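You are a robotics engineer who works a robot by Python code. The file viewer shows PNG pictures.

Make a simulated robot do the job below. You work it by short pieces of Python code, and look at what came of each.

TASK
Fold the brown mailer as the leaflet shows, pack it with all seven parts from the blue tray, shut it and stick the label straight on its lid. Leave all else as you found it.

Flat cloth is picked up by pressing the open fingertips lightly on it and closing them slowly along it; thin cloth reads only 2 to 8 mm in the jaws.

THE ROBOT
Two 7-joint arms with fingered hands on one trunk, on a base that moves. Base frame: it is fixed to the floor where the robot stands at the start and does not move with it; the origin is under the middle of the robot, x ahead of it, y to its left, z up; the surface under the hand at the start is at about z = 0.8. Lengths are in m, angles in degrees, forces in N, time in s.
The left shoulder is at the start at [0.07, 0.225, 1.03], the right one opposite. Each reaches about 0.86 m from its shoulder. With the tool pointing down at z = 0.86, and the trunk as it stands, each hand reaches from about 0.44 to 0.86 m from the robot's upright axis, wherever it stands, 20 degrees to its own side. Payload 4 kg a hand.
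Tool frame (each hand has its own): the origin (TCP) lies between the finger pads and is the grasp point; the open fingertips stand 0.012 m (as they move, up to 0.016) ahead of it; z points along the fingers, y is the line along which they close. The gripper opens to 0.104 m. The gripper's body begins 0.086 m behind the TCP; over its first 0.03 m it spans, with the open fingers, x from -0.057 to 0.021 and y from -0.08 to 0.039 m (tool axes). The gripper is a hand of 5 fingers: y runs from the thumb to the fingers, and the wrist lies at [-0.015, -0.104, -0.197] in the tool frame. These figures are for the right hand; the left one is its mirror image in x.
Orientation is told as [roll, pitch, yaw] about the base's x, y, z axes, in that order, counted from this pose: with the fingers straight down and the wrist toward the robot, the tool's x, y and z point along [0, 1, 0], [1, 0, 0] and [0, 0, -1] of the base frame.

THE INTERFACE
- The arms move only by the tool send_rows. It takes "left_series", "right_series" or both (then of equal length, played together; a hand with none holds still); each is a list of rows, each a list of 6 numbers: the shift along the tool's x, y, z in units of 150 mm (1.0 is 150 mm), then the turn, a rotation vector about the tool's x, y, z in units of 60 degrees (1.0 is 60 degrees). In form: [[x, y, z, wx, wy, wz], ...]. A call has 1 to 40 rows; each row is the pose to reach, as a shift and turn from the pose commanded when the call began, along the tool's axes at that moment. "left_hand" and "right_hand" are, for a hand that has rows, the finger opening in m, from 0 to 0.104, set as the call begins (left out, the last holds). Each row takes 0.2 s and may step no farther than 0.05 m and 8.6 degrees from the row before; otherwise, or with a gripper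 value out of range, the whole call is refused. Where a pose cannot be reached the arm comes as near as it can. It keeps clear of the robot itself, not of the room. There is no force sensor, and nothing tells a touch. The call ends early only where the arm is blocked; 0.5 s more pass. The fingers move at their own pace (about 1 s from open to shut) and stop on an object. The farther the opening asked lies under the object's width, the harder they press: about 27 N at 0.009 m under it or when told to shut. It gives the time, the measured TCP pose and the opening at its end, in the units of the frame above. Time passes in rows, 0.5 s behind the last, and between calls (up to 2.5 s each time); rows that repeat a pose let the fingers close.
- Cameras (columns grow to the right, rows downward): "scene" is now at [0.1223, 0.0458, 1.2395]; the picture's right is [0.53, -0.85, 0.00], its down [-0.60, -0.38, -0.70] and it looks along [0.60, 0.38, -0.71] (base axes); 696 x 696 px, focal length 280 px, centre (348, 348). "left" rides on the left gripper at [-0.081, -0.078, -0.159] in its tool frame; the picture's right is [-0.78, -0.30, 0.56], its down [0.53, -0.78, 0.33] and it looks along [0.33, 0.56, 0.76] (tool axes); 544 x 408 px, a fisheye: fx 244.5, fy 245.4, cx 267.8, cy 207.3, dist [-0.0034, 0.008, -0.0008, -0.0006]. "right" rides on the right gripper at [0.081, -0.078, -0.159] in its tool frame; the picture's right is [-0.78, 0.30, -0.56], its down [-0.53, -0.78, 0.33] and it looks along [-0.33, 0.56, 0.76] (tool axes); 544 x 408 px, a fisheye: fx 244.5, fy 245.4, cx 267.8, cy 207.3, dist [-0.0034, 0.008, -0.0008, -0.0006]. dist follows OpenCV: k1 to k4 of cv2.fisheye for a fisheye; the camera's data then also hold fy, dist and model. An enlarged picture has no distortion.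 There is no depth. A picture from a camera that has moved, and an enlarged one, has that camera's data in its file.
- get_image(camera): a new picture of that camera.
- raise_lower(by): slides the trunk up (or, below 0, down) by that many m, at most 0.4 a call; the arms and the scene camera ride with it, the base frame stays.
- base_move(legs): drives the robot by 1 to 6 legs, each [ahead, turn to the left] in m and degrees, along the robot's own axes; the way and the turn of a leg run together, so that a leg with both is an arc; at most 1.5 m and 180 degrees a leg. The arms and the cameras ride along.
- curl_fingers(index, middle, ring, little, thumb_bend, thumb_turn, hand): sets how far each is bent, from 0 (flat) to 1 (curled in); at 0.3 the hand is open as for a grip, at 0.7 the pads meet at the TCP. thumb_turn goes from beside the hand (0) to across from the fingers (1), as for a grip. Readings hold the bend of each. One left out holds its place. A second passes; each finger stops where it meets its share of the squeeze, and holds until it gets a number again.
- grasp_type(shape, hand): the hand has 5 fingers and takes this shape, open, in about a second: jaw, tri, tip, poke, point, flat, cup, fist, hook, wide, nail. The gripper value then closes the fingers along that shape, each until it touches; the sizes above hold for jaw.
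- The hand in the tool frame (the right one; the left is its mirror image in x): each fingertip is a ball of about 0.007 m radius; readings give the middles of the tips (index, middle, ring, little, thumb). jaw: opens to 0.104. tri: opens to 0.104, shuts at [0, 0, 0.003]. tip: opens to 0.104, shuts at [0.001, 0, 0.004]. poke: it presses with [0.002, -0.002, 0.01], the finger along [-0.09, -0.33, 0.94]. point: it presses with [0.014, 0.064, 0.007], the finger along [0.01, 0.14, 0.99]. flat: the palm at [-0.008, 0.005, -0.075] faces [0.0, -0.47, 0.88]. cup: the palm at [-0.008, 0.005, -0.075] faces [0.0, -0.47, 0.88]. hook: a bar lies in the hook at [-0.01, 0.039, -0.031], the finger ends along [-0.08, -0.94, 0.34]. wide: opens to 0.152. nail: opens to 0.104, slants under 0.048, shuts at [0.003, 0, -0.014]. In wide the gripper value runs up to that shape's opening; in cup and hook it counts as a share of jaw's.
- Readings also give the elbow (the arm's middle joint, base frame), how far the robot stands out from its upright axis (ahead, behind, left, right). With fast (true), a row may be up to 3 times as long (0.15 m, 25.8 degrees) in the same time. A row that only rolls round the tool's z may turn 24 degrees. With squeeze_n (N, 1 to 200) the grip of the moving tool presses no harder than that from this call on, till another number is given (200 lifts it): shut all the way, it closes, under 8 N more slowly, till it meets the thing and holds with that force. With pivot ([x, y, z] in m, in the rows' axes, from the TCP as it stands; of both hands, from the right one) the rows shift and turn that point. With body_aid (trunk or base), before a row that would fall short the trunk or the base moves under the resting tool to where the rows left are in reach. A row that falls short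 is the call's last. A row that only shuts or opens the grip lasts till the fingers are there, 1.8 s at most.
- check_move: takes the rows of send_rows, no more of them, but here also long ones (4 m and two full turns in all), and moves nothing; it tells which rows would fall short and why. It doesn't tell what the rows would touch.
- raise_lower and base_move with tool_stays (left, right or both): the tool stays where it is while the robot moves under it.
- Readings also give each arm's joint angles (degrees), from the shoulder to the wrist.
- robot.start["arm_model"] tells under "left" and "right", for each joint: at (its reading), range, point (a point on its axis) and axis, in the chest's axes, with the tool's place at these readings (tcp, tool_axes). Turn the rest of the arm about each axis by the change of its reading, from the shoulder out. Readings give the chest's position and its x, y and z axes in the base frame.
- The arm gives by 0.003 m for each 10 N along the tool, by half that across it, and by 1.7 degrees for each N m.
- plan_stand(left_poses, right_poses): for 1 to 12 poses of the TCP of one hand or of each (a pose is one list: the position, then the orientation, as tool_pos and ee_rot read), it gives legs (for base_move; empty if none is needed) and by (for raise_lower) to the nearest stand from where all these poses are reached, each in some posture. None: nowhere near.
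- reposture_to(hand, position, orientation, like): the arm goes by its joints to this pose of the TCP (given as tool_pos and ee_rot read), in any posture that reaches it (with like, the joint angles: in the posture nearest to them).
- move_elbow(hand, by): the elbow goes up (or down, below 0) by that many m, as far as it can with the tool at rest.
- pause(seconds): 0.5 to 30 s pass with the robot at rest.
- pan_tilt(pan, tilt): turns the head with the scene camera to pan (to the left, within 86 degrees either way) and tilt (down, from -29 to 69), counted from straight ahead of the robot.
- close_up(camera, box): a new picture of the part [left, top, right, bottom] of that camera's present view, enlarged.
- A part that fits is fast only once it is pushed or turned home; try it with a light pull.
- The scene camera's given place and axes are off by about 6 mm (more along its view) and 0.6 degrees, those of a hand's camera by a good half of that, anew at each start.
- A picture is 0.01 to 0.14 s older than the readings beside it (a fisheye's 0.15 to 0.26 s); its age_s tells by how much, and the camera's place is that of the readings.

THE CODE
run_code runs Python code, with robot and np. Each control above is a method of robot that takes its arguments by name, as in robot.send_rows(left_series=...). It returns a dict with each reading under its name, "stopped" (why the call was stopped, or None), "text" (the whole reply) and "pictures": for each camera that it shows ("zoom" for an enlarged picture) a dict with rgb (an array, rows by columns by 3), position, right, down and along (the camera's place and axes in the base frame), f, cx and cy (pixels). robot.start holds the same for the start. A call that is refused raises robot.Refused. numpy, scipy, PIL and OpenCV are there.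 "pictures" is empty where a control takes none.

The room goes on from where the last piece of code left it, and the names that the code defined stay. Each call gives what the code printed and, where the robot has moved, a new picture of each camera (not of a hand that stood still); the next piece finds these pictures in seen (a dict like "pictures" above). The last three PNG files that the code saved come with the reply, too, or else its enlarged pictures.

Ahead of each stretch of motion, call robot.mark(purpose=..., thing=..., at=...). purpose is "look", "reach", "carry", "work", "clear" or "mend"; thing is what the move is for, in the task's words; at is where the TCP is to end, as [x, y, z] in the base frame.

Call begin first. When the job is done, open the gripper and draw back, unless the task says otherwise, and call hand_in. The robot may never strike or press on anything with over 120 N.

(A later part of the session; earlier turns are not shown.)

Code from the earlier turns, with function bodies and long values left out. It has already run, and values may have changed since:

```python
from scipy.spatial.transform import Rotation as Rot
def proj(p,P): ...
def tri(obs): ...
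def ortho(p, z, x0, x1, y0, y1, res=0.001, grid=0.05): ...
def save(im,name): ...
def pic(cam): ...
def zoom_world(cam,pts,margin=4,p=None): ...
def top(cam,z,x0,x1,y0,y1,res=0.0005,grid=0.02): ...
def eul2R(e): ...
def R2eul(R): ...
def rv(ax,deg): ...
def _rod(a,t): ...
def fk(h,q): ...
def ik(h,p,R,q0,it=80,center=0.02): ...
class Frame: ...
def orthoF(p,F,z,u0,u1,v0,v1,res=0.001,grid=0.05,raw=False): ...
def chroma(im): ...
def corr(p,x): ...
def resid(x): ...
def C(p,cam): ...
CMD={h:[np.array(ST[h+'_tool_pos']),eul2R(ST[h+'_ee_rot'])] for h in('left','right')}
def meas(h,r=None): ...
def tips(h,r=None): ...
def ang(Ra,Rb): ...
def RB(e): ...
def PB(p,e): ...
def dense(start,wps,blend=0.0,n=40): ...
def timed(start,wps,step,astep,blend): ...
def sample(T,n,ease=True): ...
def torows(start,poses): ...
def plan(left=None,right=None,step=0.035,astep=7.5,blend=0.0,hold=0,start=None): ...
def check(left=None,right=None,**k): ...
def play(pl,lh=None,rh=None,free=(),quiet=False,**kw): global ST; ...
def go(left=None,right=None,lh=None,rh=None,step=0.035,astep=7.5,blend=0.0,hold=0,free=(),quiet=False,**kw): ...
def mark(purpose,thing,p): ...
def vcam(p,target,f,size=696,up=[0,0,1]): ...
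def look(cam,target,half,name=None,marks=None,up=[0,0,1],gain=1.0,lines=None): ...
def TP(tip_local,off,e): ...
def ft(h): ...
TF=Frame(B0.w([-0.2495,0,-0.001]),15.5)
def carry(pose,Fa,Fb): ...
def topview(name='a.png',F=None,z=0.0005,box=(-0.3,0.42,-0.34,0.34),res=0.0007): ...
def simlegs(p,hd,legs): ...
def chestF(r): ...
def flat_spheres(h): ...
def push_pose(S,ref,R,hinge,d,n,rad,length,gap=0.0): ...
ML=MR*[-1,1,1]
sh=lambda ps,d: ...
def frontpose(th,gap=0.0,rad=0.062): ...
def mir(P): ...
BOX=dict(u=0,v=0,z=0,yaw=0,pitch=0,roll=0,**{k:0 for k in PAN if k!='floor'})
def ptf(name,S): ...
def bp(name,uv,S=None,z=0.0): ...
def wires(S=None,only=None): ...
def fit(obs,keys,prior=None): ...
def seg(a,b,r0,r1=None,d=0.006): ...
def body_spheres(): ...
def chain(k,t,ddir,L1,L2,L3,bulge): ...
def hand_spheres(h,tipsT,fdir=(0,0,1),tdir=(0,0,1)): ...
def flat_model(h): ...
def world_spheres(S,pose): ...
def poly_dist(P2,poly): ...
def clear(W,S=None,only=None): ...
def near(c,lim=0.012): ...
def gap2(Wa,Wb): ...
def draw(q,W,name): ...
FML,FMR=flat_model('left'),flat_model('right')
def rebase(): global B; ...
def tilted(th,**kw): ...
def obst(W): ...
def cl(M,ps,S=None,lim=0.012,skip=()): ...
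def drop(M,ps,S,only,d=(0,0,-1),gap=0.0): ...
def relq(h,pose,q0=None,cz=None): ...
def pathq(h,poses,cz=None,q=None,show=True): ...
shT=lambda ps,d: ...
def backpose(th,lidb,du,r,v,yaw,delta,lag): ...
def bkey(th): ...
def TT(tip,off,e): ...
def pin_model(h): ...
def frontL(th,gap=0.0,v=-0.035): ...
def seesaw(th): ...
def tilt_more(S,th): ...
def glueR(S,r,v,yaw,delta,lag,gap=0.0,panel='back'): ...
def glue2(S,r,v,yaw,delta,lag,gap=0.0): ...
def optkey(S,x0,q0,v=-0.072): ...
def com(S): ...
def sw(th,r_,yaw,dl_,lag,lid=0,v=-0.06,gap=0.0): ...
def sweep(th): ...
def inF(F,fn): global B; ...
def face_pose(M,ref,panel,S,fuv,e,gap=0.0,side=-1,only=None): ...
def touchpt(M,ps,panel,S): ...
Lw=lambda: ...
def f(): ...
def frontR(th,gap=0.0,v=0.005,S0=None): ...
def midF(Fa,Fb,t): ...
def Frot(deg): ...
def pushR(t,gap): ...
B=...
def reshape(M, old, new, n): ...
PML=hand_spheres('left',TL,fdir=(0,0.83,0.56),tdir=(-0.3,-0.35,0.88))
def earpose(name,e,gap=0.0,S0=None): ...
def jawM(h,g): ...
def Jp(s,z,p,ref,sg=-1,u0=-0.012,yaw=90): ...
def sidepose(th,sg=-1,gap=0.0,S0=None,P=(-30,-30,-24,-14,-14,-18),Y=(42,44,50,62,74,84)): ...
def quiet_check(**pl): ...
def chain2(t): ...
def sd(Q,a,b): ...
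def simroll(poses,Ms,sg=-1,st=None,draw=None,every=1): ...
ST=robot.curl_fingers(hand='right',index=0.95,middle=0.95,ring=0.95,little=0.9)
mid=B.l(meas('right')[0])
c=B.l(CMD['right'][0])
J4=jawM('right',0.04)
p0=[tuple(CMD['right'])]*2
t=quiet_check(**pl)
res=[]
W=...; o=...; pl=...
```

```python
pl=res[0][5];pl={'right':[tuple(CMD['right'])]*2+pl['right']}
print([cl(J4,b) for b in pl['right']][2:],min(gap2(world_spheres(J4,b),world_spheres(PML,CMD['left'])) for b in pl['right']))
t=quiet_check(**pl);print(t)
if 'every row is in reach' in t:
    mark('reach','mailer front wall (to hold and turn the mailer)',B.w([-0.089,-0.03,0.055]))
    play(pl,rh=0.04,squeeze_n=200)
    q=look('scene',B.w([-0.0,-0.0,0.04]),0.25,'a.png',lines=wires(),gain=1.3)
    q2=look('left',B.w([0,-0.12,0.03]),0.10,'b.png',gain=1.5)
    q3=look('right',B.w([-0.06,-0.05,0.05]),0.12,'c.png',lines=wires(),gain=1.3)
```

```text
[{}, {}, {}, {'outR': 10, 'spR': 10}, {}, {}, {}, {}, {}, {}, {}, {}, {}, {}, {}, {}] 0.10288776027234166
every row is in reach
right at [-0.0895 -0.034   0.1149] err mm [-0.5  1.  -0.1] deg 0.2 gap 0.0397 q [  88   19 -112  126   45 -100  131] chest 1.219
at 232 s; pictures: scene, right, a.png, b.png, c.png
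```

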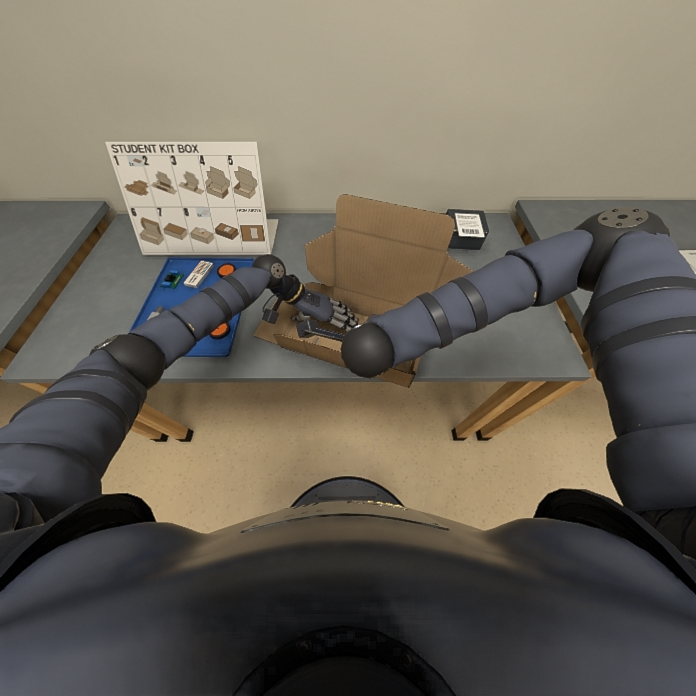

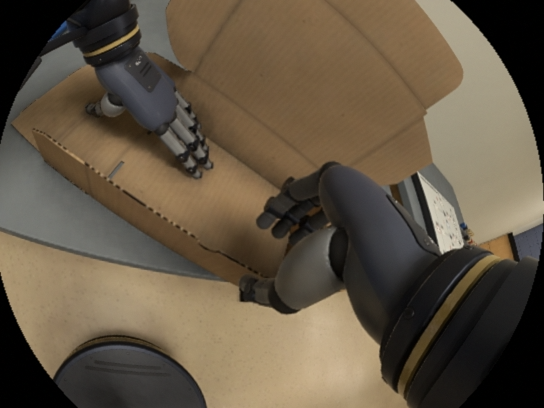

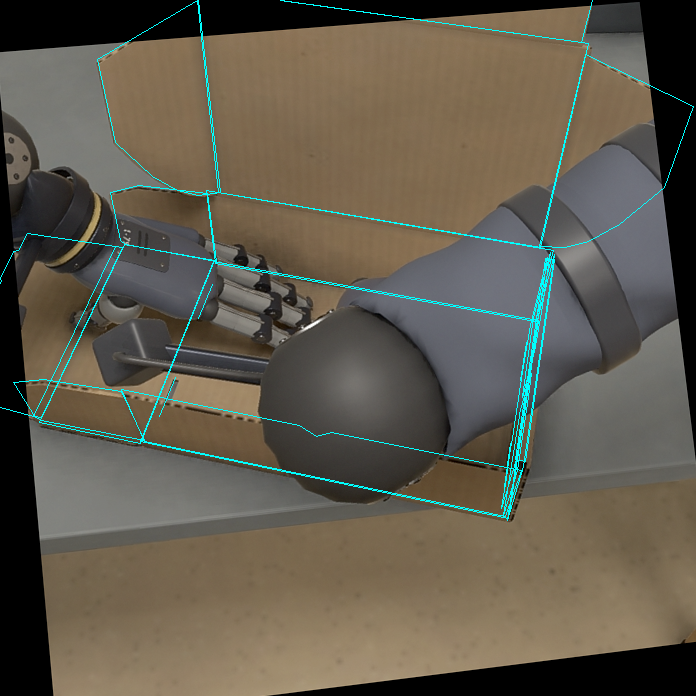

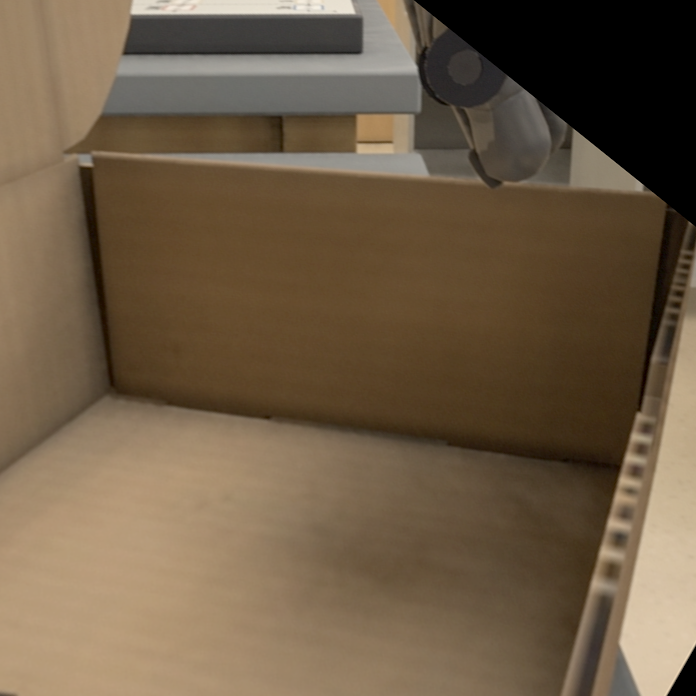

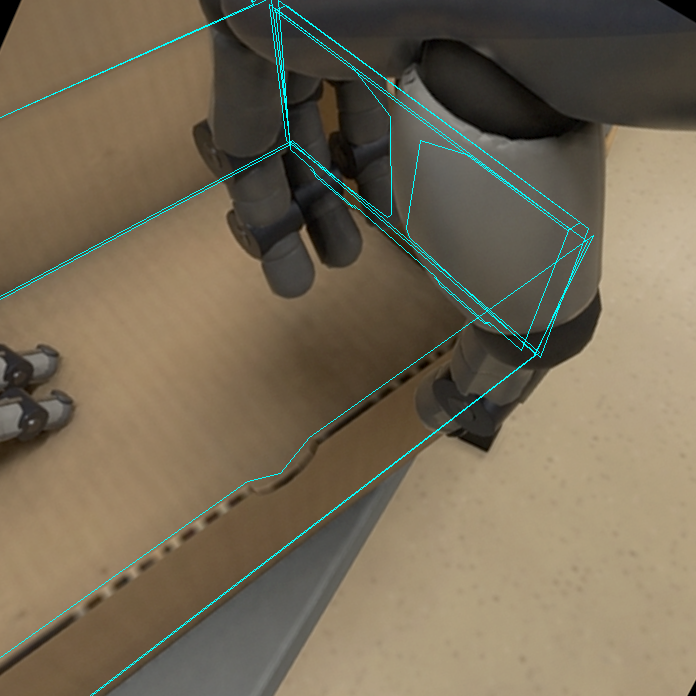

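```python
BOX.update(front=85.5,u=-0.001);rebase()
Rg=PB([-0.0912,-0.032,0.053],[0,-4,0])
pl=plan(right=[Rg],step=0.025)
Lup=[sh(CMD['left'],[-0.004,0,0.03]),PB([-0.02,0.16,0.10],[0,-2,-66]),PB([-0.04,0.25,0.13],[0,-10,-52])]
p2=plan(left=Lup,step=0.035,blend=0.012)
print([cl(PML,b,None,0.015) for b in p2['left']],min(gap2(world_spheres(J4,Rg),world_spheres(PML,b)) for b in p2['left']))
t=quiet_check(**pl);t2=quiet_check(**p2);print(t,t2)
if 'every row is in reach' in t and 'every row is in reach' in t2:
    play(pl)
    go(right=[Rg],rh=0.0);print(ST['right_bend'],B.l(tips('right')).round(4))
    mark('clear','mailer floor',Lup[-1][0])
    play(p2)
    ST=robot.grasp_type(shape='flat',hand='left');print(ST['left_fingertips'])
    q=look('scene',B.w([-0.0,0.05,0.04]),0.33,'a.png',lines=wires(),gain=1.3)
```

```text
[{'floor': 1, 'back': 12, 'outL': 1, 'spL': 1, 'inL': 2, 'table': 2}, {}, {}, {}, {}, {'duL': 2}, {'duL': 0}, {'duL': 1}, {'duL': 13}] 0.07548990747805728
every row is in reach every row is in reach
right at [-0.0933 -0.0315  0.0524] err mm [-2.1  0.5 -0.6] deg 0.5 gap 0.0403 q [  82   16 -118  120   36  -97  134] chest 1.217
right at [-0.0907 -0.0333  0.053 ] err mm [ 0.5 -1.3  0. ] deg 0.4 gap 0.0 q [  82   17 -118  120   36  -97  134] chest 1.217
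[0.68, 0.71, 0.71, 0.71, 0.7, 1.0] [[-0.0874 -0.0254  0.048 ]
 [-0.0854 -0.0442  0.0498]
 [-0.0843 -0.0607  0.0535]
 [-0.0871 -0.0762  0.0638]
 [-0.0987 -0.0323  0.0489]]
left at [-0.0399  0.2523  0.1301] err mm [0.1 2.3 0.1] deg 0.1 gap 0.1594 q [ 51  48 -51  86 100 -63 -51] chest 1.219
[[-0.0106, 0.0961, -0.0248], [0.0107, 0.1054, -0.0191], [0.0329, 0.0981, -0.0241], [0.0547, 0.0756, -0.0369], [-0.0457, 0.054, -0.0458]]
at 238 s; pictures: scene, right, left, a.png
```

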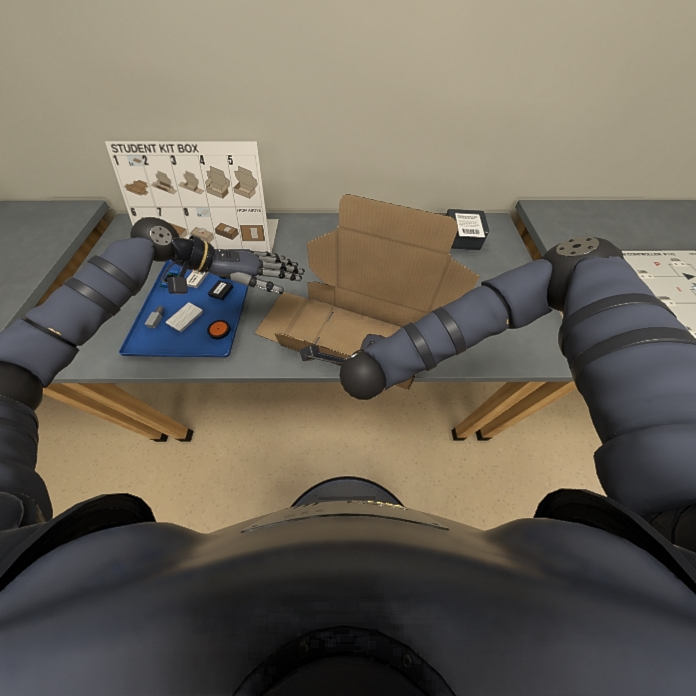

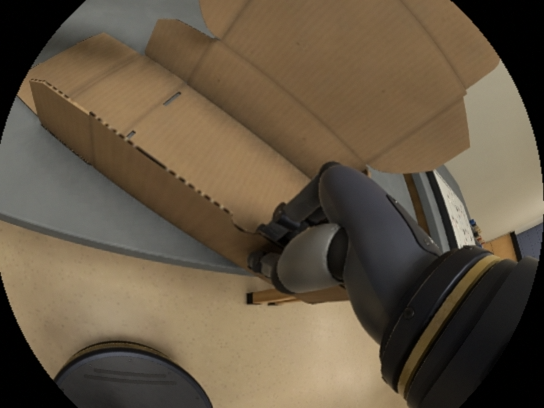

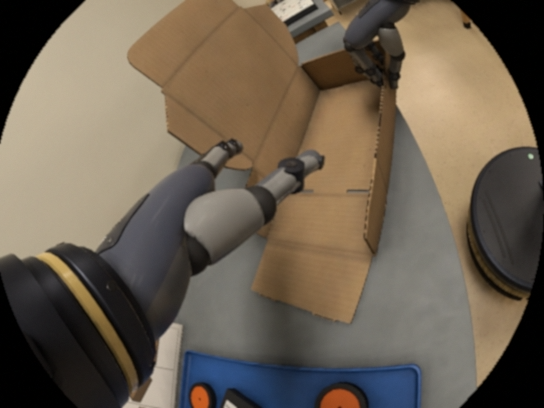

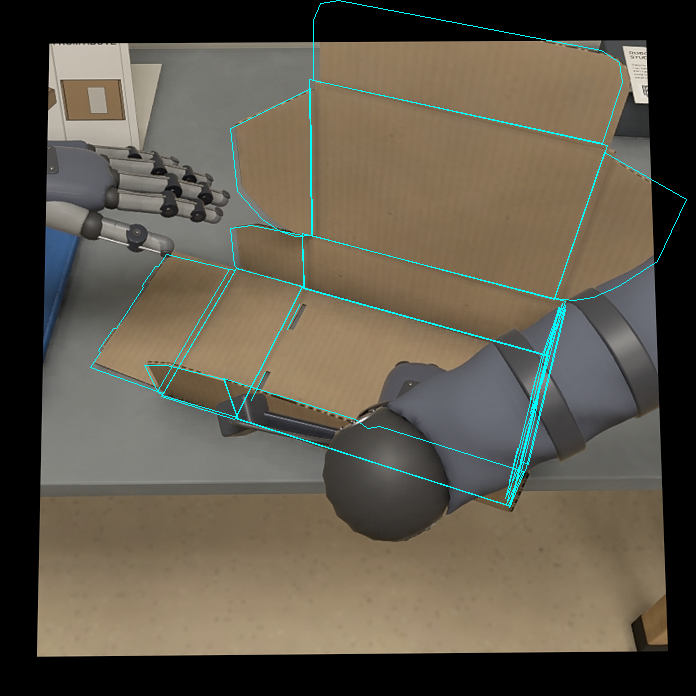

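```python
Bt=Frame(np.r_[TF.w([0.10,-0.035,0])[:2],B.w([0,0,0])[2]],TF.deg+22)
J0=jawM('right',0.002)
RWs=[carry(Rg,B,midF(B,Bt,t)) for t in (0.2,0.4,0.6,0.8,1)]
def dustpose(d,gap=0.0,lid=0):
    S=dict(BOX,duL=d,lid=lid)
    return face_pose(FML,ML,'duL',S,(0.235,0.12+np.interp(d,[-15,40],[0.045,0.03])),[0,-25,np.interp(d,[-15,40],[-22,-26])],gap,side=1),S
def f():
    out=[]
    for d in (40,25,10,-5,-15):
        ps,S=dustpose(d);out.append(ps);print(d,touchpt(FML,ps,'duL',S),cl(FML,ps,S,0.02),round(gap2(world_spheres(FML,ps),world_spheres(J0,RWs[-1])),3),relq('left',ps)[0].round())
    return out,dustpose(40,0.02)[0]
DW,Dpre=inF(Bt,f)
for t in np.linspace(0,1,6):
    F=midF(B,Bt,t);print(inF(F,lambda:TF.l(bp('inL',[(0.081,0.294),(-0.081,0.294)]))[:,:2].round(3).tolist()),inF(F,lambda:TF.l(com(BOX))[0].round(3)))
pl=plan(left=[Dpre],right=RWs,step=0.02,astep=4,blend=0.001)
for a,b in zip(pl['left'],pl['right']):
    t=np.clip(ang(b[1],Rg[1])/(Bt.deg-B.deg),0,1)
    print(round(t,2),inF(midF(B,Bt,t),lambda:cl(FML,a,None,0.03)),round(gap2(world_spheres(FML,a),world_spheres(J0,b)),3))
print(quiet_check(**pl))
```

```text
40 (61, [0.236, 0.197]) {'duL': 0} 0.03 [ -1.  22. -42. 132. -27. -71.  45.]
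25 (41, [0.237, 0.172]) {'duL': 0} 0.044 [ -2.  25. -40. 133. -26. -70.  47.]
10 (41, [0.237, 0.179]) {'duL': 0} 0.053 [ -2.  26. -38. 133. -24. -69.  48.]
-5 (19, [0.235, 0.161]) {'duL': 0} 0.058 [ -1.  28. -37. 132. -23. -69.  49.]
-15 (19, [0.235, 0.165]) {'duL': 0} 0.061 [ -0.  28. -36. 131. -22. -69.  49.]
[[0.275, 0.2], [0.123, 0.257]] 0.129
[[0.237, 0.226], [0.079, 0.26]] 0.129
[[0.196, 0.246], [0.035, 0.256]] 0.129
[[0.153, 0.26], [-0.008, 0.246]] 0.128
[[0.109, 0.267], [-0.048, 0.23]] 0.127
[[0.065, 0.268], [-0.085, 0.207]] 0.124
0.03 {'duL': 10} 0.164
0.08 {'duL': 3} 0.164
0.13 {'duL': -1} 0.158
0.19 {'duL': -2} 0.147
0.24 {'duL': -5} 0.136
0.29 {'duL': -9} 0.125
0.34 {'duL': -9} 0.114
0.4 {'duL': -8} 0.104
0.45 {'lid': 29, 'duL': -5} 0.093
0.5 {'lid': 28, 'duL': -3} 0.083
0.56 {'lid': 28, 'duL': -3} 0.074
0.61 {'lid': 27, 'duL': -7} 0.065
0.66 {'lid': 28, 'duL': -7} 0.056
0.72 {'lid': 29, 'duL': -3} 0.048
0.77 {'duL': 1} 0.041
0.82 {'duL': 6} 0.034
0.88 {'duL': 10} 0.029
0.93 {'duL': 14} 0.025
0.97 {'duL': 18} 0.022
1.0 {'duL': 20} 0.021
every row is in reach
at 238 s; pictures: scene
```

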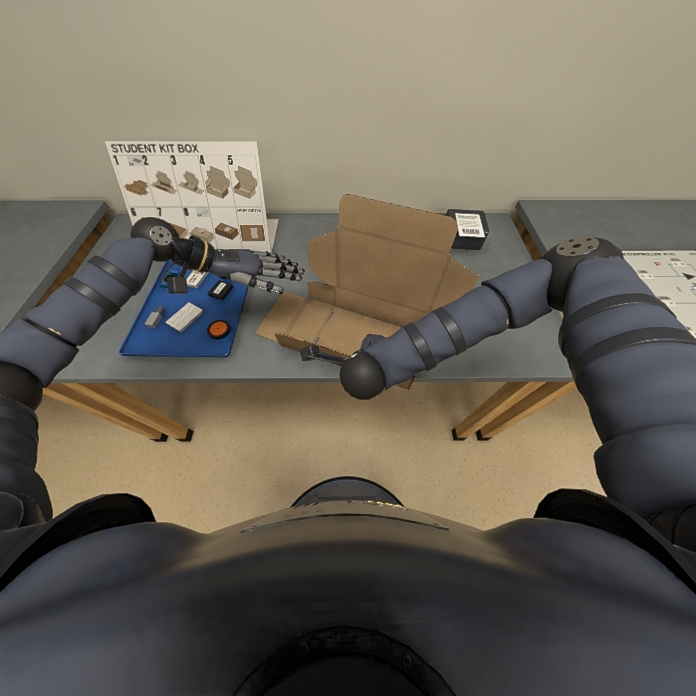

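```python
from scipy.spatial.transform import Slerp
def lerp(a,b,t): return (a[0]*(1-t)+b[0]*t,a[1]@Rot.from_rotvec(t*Rot.from_matrix(a[1].T@b[1]).as_rotvec()).as_matrix())
def dustpose(d,gap=0.0,lid=0):
    S=dict(BOX,duL=d,lid=lid)
    return face_pose(FML,ML,'duL',S,(0.235,0.12+np.interp(d,[-15,40],[0.045,0.018])),[0,-25,np.interp(d,[-15,40],[-30,-35])],gap,side=1),S
DW,Dpre=inF(Bt,f)
Dpre=inF(Bt,lambda:sh(dustpose(40)[0],[-0.022,-0.004,0]))
relA=tuple(CMD['left']);relB=carry(Dpre,Bt,B);n=14;pl={'left':[],'right':[]}
for i in range(1,n+1):
    x=i/n;t=x*x*(3-2*x)*0.6+0.4*x;F=midF(B,Bt,t)
    rel=sh(lerp(relA,relB,t),[-0.025*np.sin(np.pi*x),0,0])
    pl['left'].append(carry(rel,B,F));pl['right'].append(carry(Rg,B,F))
    print(round(t,2),inF(F,lambda:cl(FML,pl['left'][-1],None,0.03)),round(gap2(world_spheres(FML,pl['left'][-1]),world_spheres(J0,pl['right'][-1])),3))
t=quiet_check(**pl);print(t)
if 'every row is in reach' in t:
    mark('carry','mailer (turn it so the left flap overhangs)',pl['right'][-1][0])
    play(pl);B=Bt
    q=look('scene',B.w([-0.0,0.05,0.04]),0.33,'a.png',lines=wires(),gain=1.3)
```

```text
40 (61, [0.237, 0.18]) {'duL': 0} 0.054 [  3.  30. -43. 132. -16. -64.  45.]
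25 (61, [0.237, 0.195]) {'duL': 0} 0.072 [  1.  34. -40. 134. -16. -63.  47.]
10 (41, [0.237, 0.172]) {'duL': 0} 0.085 [ -0.  36. -38. 134. -15. -62.  48.]
-5 (41, [0.237, 0.182]) {'duL': 0} 0.093 [  0.  38. -36. 133. -13. -61.  49.]
-15 (19, [0.235, 0.164]) {'duL': 0} 0.096 [  1.  38. -36. 132. -12. -61.  49.]
0.04 {'duL': 13} 0.158
0.09 {'duL': 14} 0.152
0.16 {'duL': 16} 0.144
0.23 {'duL': 19} 0.137
0.32 {'duL': 22} 0.131
0.41 {'duL': 25} 0.125
0.5 {'duL': 28} 0.118
0.59 {} 0.109
0.68 {'duL': 30} 0.098
0.77 {'duL': 28} 0.087
0.84 {'duL': 26} 0.076
0.91 {'duL': 24} 0.067
0.96 {'duL': 22} 0.06
1.0 {'duL': 19} 0.054
every row is in reach
left at [-0.1316  0.0866  0.0894] err mm [-0.2  0.   0.8] deg 0.3 gap 0.0958 q [  2  30 -46 134 -20 -67  47] chest 1.219
right at [-0.0461 -0.0737  0.0532] err mm [-0.2 -0.9  0.2] deg 0.3 gap 0.0 q [  87   42 -124  125   17  -55   94] chest 1.219
at 242 s; pictures: scene, right, left, a.png
```

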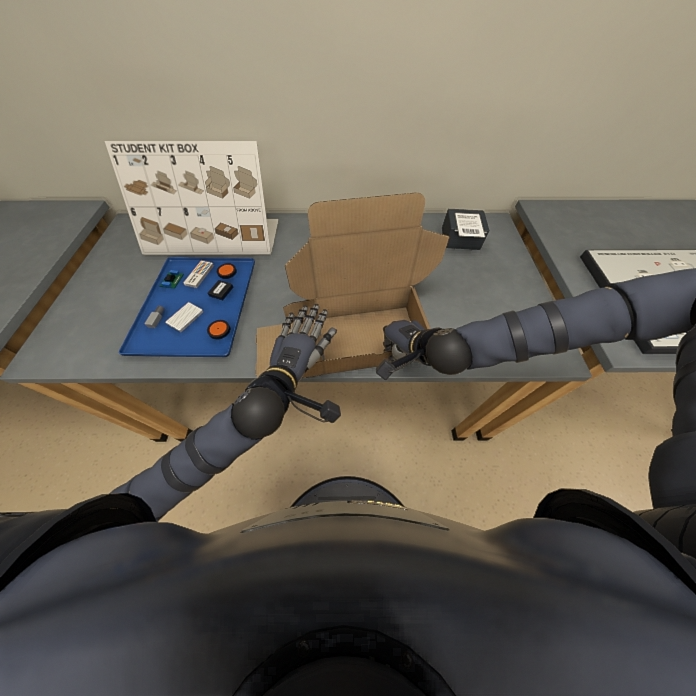

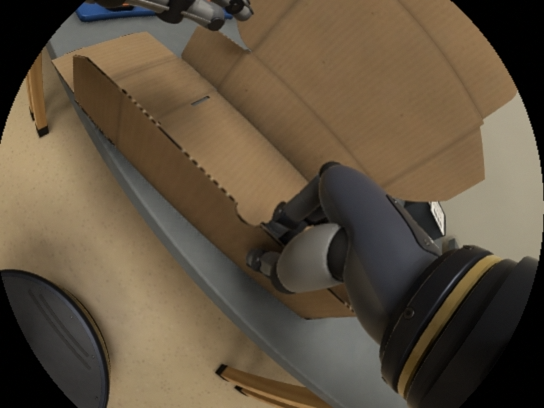

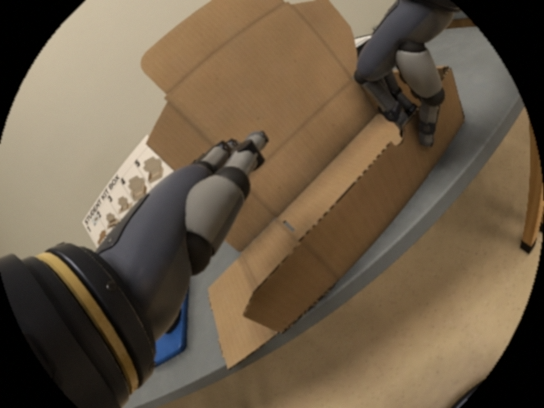

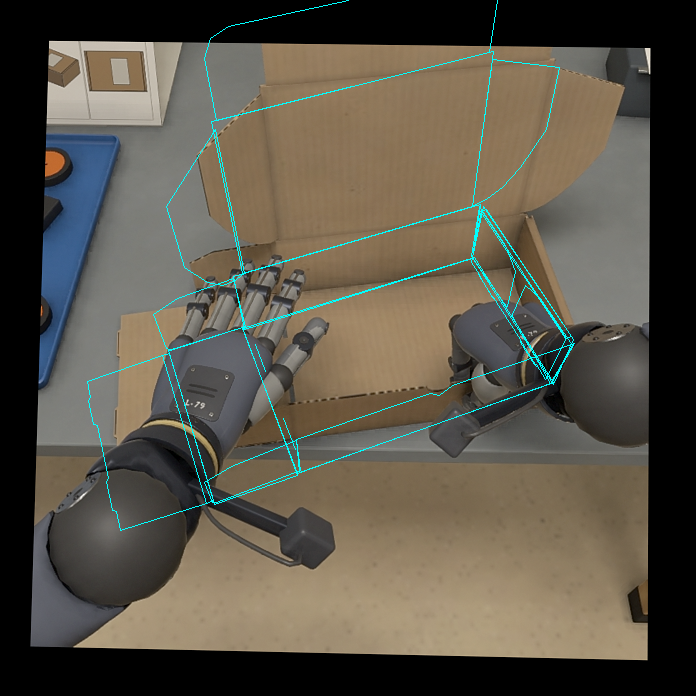

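```python
BOX.update(yaw=-14,u=0.005,v=-0.02)
q2=look('scene',bp('floor',(0.05,-0.12))[0]+[0,0,0.05],0.2,'a.png',gain=1.3,lines=wires())
q3=look('scene',bp('floor',(0.02,0.17))[0]+[0,0,0.05],0.2,'b.png',gain=1.3,lines=wires())
print(ST['right_fingertips'],ST['right_bend'])
```

```text
[[0.006, 0.0066, 0.0048], [-0.0108, 0.0026, 0.0044], [-0.0259, 0.0017, -0.0028], [-0.0424, -0.0003, -0.0127], [0.0022, -0.007, 0.004]] [0.66, 0.71, 0.72, 0.72, 0.7, 1.0]
at 242 s; pictures: a.png, b.png
```

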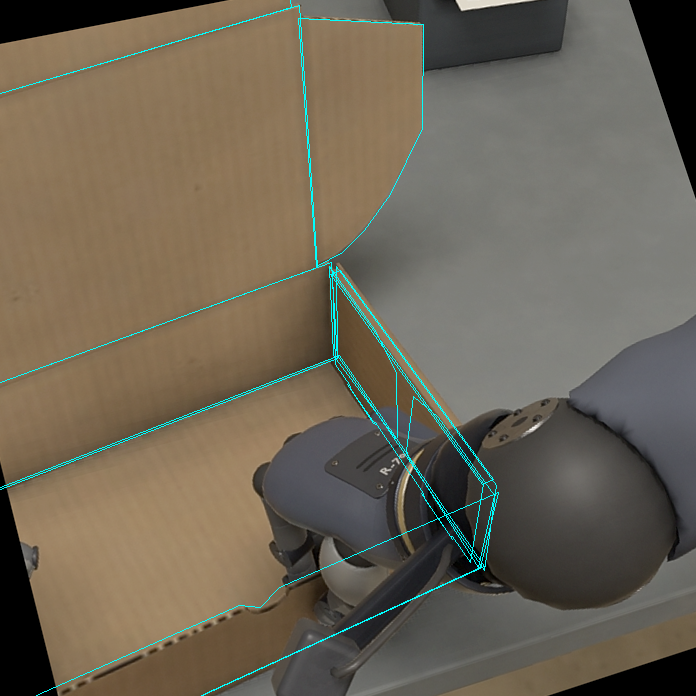

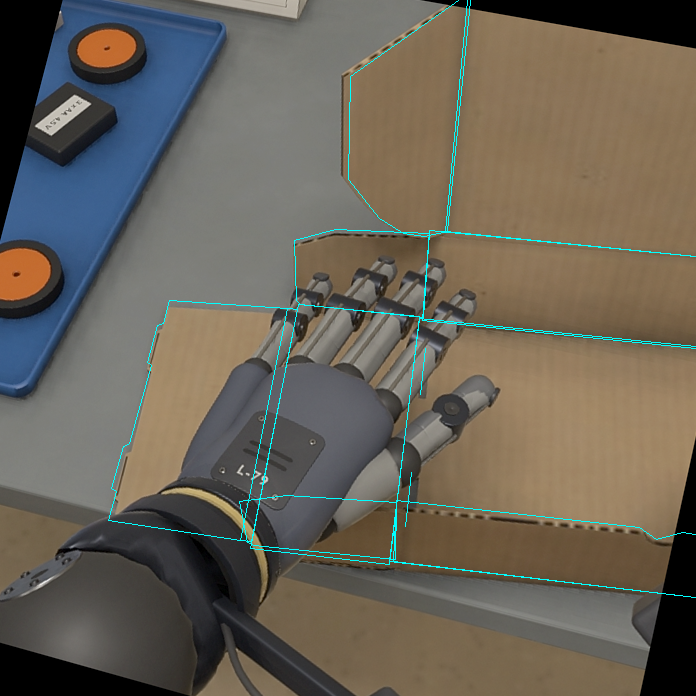

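```python
c=B.l(CMD['right'][0]);print(c)
W=[PB(c,[0,-4,13])];Rp_=PB(c+[0,0,-0.009],[0,-4,13])
pl=plan(right=W+[Rp_],step=0.005,astep=3.5)
t=quiet_check(**pl);print(t)
if 'every row is in reach' in t:
    play(pl);print(B.l(tips('right')).round(4))
    BOX.update(yaw=-1,u=0,v=-0.0015)
    q=look('scene',B.w([-0.0,0.05,0.04]),0.33,'a.png',lines=wires(),gain=1.3)
```

```text
[-0.0912 -0.032   0.053 ]
every row is in reach
right at [-0.0898 -0.0316  0.0518] err mm [1.4 0.4 7.8] deg 0.7 gap 0.0 q [  88   46 -126  122   18  -41   81] chest 1.218
[[-0.0843 -0.0243  0.0475]
 [-0.0852 -0.042   0.0487]
 [-0.0827 -0.0566  0.0547]
 [-0.0818 -0.0733  0.0644]
 [-0.0968 -0.0309  0.0473]]
at 244 s; pictures: scene, right, a.png
```

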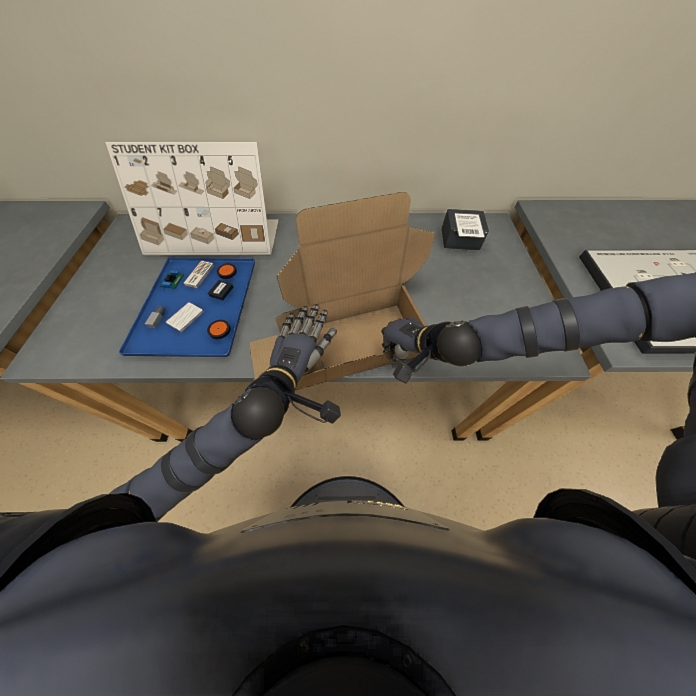

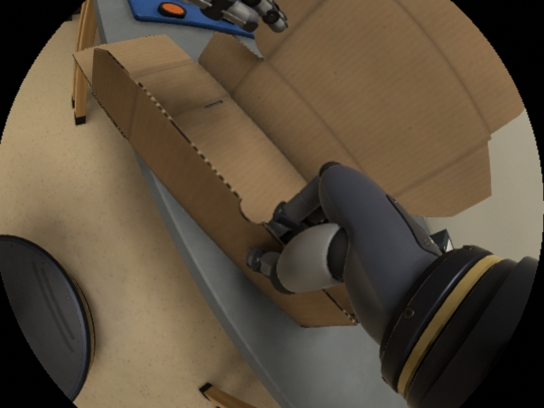

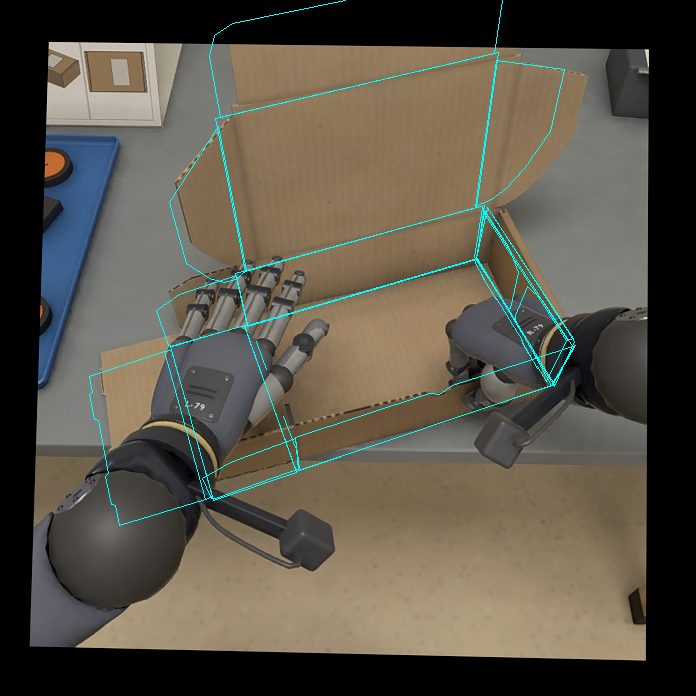

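```python
BOX.update(yaw=-5)
fit([(q,587,75,'duR',(0.303,-0.191)),(q,176,183,'duL',(0.303,0.191)),(q,232,104,'lid',(0.334,0.1215)),(q,520,54,'lid',(0.334,-0.1215)),(q,102,352,'inL',(0.081,0.294)),(q,168,292,'beL',(0.146,0.212)),(q,288,405,'floor',(-0.028,0.1267))],['u','v','yaw','back','duL'])
rebase();print(TF.l(B.w([0,0,0])),B.deg-TF.deg,B.l(tips('right')).round(4))
def f():
    out=[]
    for d in (40,25,10,-5,-15):
        ps,S=dustpose(d);out.append(ps);print(d,touchpt(FML,ps,'duL',S),cl(FML,ps,S,0.02),round(gap2(world_spheres(FML,ps),world_spheres(J0,CMD['right'])),3),relq('left',ps)[0].round())
    return out
DW=f()
q1=look('scene',bp('duL',(0.25,0.15))[0],0.15,'a.png',lines=wires(),gain=1.3)
q3=look('right',bp('duL',(0.2,0.15))[0],0.17,'b.png',lines=wires(),gain=1.3)
```

```text
{'u': 0.0014, 'v': -0.0097, 'yaw': -5.5, 'back': 85.4, 'duL': 35.5} res mm [0.9 0.7 0.9 0.1 1.6 0.7 1.5]
[ 0.105  -0.0435  0.001 ] 16.51394143746397 [[-0.0839 -0.0226  0.0475]
 [-0.0831 -0.0404  0.0487]
 [-0.0793 -0.0547  0.0547]
 [-0.0768 -0.0712  0.0644]
 [-0.0957 -0.0305  0.0473]]
40 (61, [0.237, 0.18]) {'duL': 0} 0.088 [  9.  35. -44. 130.  -8. -59.  44.]
25 (61, [0.237, 0.195]) {'duL': 0} 0.108 [  7.  38. -41. 131.  -7. -58.  46.]
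10 (41, [0.237, 0.172]) {'duL': 0} 0.121 [  6.  41. -40. 130.  -6. -56.  47.]
-5 (41, [0.237, 0.182]) {'duL': 0} 0.13 [  7.  42. -38. 129.  -5. -55.  48.]
-15 (19, [0.235, 0.164]) {'duL': 0} 0.134 [  7.  42. -38. 128.  -4. -55.  48.]
at 244 s; pictures: a.png, b.png
```

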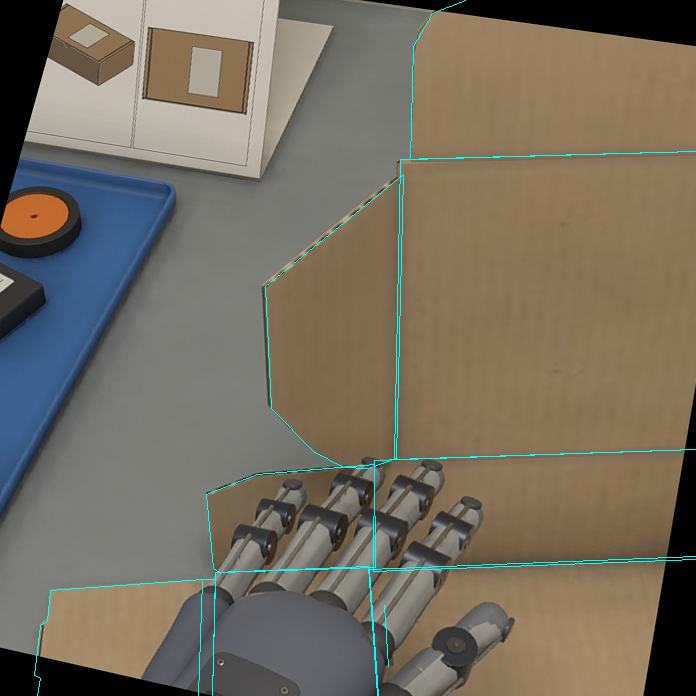

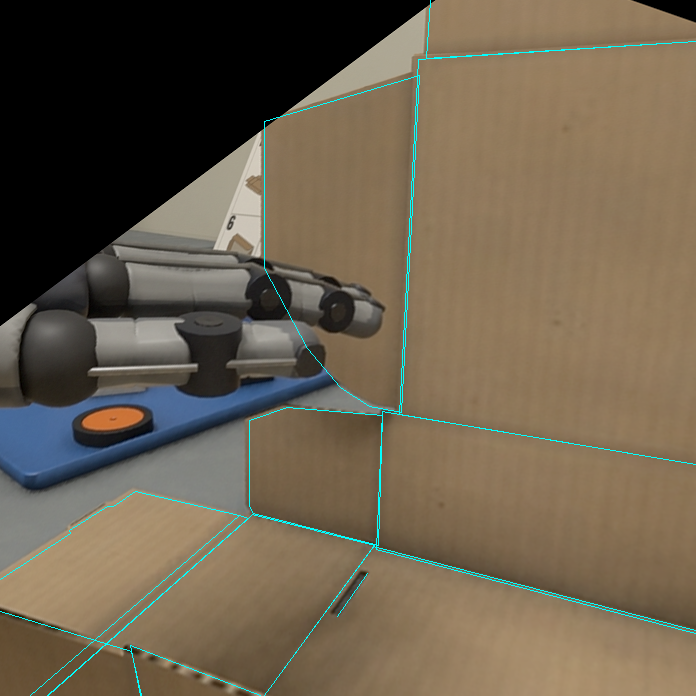

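```python
def dustpose(d,gap=0.0,lid=0):
    S=dict(BOX,duL=d,lid=lid)
    return face_pose(FML,ML,'duL',S,(0.238,0.12+np.interp(d,[-20,10,36],[0.046,0.028,0.014])),[0,-25,np.interp(d,[-15,36],[-30,-33])],gap,side=1),S
DW=[]
for d,l in ((36,0),(24,-1),(10,-3),(-2,-5),(-10,-6)):
    ps,S=dustpose(d,0,l);DW.append(ps);print(d,touchpt(FML,ps,'duL',S),cl(FML,ps,S,0.02))
pl=plan(left=DW,step=0.016,blend=0.002)
t=quiet_check(**pl);print(t)
if 'every row is in reach' in t:
    mark('work','mailer left dust flap (flatten it out of the way)',DW[-1][0])
    play(pl)
    q1=look('scene',bp('duL',(0.25,0.12),S)[0],0.17,'a.png',lines=wires(S),gain=1.3)
    q3=look('left',bp('duL',(0.24,0.12),S)[0],0.17,'b.png',lines=wires(S),gain=1.3)
```

```text
36 (61, [0.24, 0.179]) {'duL': 0}
24 (61, [0.24, 0.191]) {'duL': 0}
10 (41, [0.24, 0.168]) {'duL': 0}
-2 (41, [0.241, 0.177]) {'duL': 0}
-10 (41, [0.241, 0.183]) {'duL': 0}
every row is in reach
left at [0.0191 0.1965 0.0882] err mm [-1.1  0.2  0.3] deg 0.4 gap 0.0958 q [  8  41 -38 127  -4 -55  47] chest 1.220
at 247 s; pictures: scene, left, a.png, b.png
```

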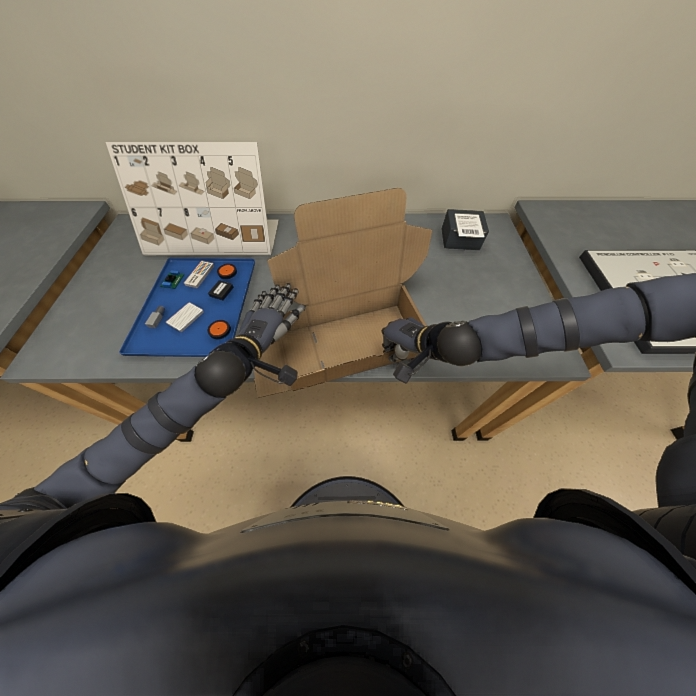

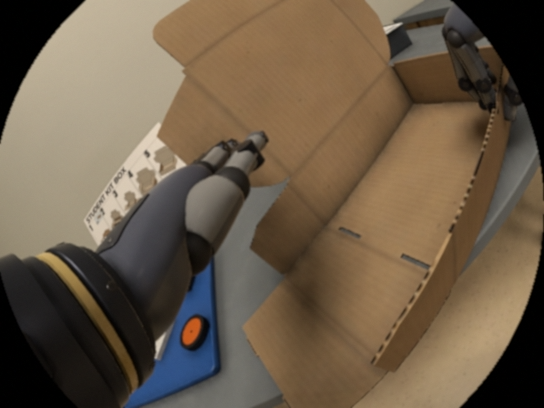

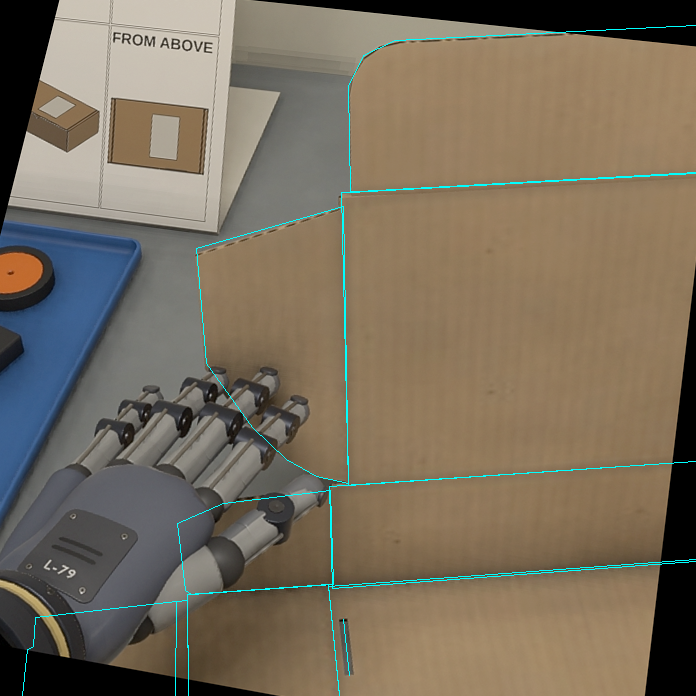

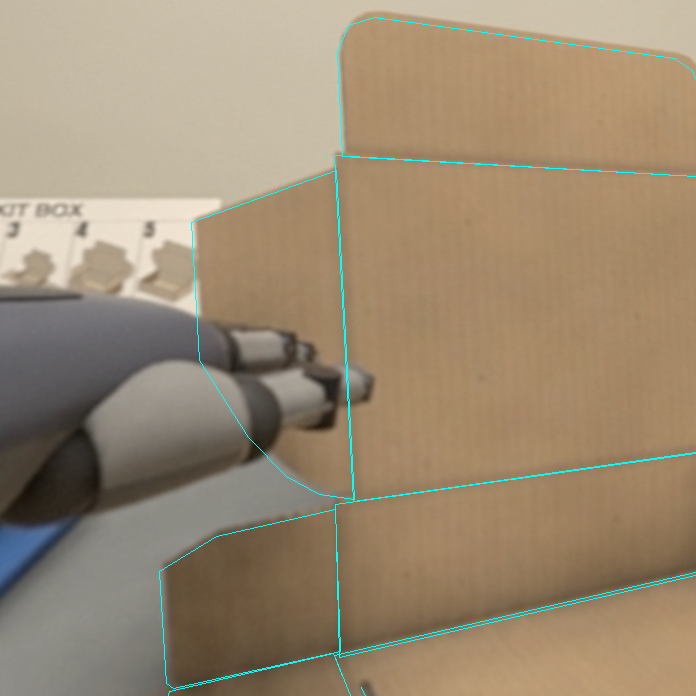

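```python
BOX.update(duL=8,lid=-1)
def earposeL(e,gap=0.0):
    S=dict(BOX,beL=e);K=[0,45,90,130]
    yaw=np.interp(e,K,[108,100,84,64]);rad=np.interp(e,K,[0.05,0.052,0.058,0.062]);roll=np.interp(e,K,[14,8,0,0])
    return face_pose(FML,ML,'beL',S,(0.0865+0.034,0.13+rad),[roll,-4,-yaw],gap),S
EL=[]
for e in (0,20,45,70,90,110,122,133):
    ps,S=earposeL(e);EL.append(ps);print(e,touchpt(FML,ps,'beL',S),cl(FML,ps,S,0.02),round(gap2(world_spheres(FML,ps),world_spheres(J0,CMD['right'])),3))
Ep=earposeL(0,0.014)[0]
V=[TP([0.075,0.20,0.15],ML,[0,-22,-42]),TP([0.085,0.25,0.10],ML,[6,-12,-75]),TP([0.12,0.235,0.055],ML,[12,-5,-102]),Ep]
pl=plan(left=V,step=0.035,astep=8,blend=0.012);print([cl(FML,b,None,0.015) for b in pl['left']])
p2=plan(left=EL,step=0.018,astep=7,start={'left':Ep})
o=pathq('left',pl['left']+p2['left'],show=False);print(np.array([x[0] for x in o[::2]]).round().astype(int),max(x[1] for x in o))
print(quiet_check(left=pl['left']+p2['left']))
```

```text
0 (0, [0.117, 0.193]) {'beL': 0} 0.247
20 (0, [0.118, 0.199]) {'beL': 0} 0.236
45 (0, [0.119, 0.205]) {'beL': 0} 0.212
70 (19, [0.119, 0.184]) {'beL': 0} 0.182
90 (19, [0.119, 0.187]) {'beL': 0} 0.159
110 (19, [0.119, 0.19]) {'beL': 0} 0.135
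122 (19, [0.119, 0.192]) {'beL': 0} 0.123
133 (19, [0.119, 0.193]) {'beL': 0} 0.115
[{'duL': -7}, {'duL': -3}, {'duL': 9}, {}, {}, {}, {}, {}, {}, {}, {}, {'beL': 11}, {'beL': 11}, {'beL': 14}]
[[  8  45 -37 128   1 -52  46]
 [  8  65 -37 128  19 -34  40]
 [ 29  75 -59 118  55 -18   6]
 [ 39  75 -66 106 107 -25 -53]
 [ 39  66 -58  91 112 -43 -73]
 [ 43  54 -53  74 108 -59 -89]
 [ 46  43 -52  64 103 -64 -95]
 [ 45  41 -49  64 100 -65 -95]
 [ 39  46 -47  74  97 -63 -87]
 [ 35  49 -47  83  95 -60 -77]
 [ 32  51 -47  91  91 -56 -64]
 [ 29  52 -47  98  84 -53 -50]
 [ 27  52 -49 105  74 -49 -31]
 [ 25  49 -49 111  55 -48  -8]
 [ 23  45 -49 113  44 -52   3]] 4.821285866874844e-16
every row is in reach
at 247 s; pictures: scene
```

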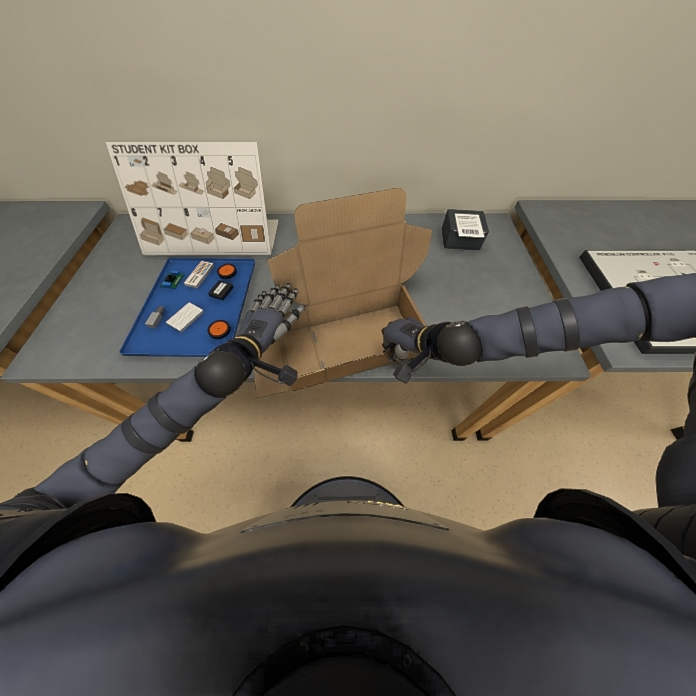

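```python
mark('reach','mailer back left ear',Ep[0])
play(pl)
q1=look('scene',bp('duL',(0.2,0.14))[0],0.17,'a.png',lines=wires(),gain=1.3)
p2=plan(left=EL,step=0.018,astep=7)
if 'every row is in reach' in quiet_check(**p2):
    mark('work','mailer back left ear (fold in)',EL[-1][0])
    play(p2)
    q=look('scene',B.w([0.02,0.1,0.03]),0.18,'b.png',lines=wires(dict(BOX,beL=130)),gain=1.2)
    q3=look('right',B.w([0.03,0.1,0.03]),0.13,'c.png',lines=wires(dict(BOX,beL=130)),gain=1.3)
```

```text
left at [0.1593 0.2807 0.0013] err mm [1.3 0.1 0.3] deg 0.3 gap 0.0958 q [ 51  43 -61  61 108 -61 -98] chest 1.220
left at [-0.0197  0.1845  0.0109] err mm [-0.4 -0.5  0.2] deg 0.3 gap 0.0 q [ 37  50 -67 113  43 -44  15] chest 1.220
at 254 s; pictures: scene, left, a.png, b.png, c.png
```

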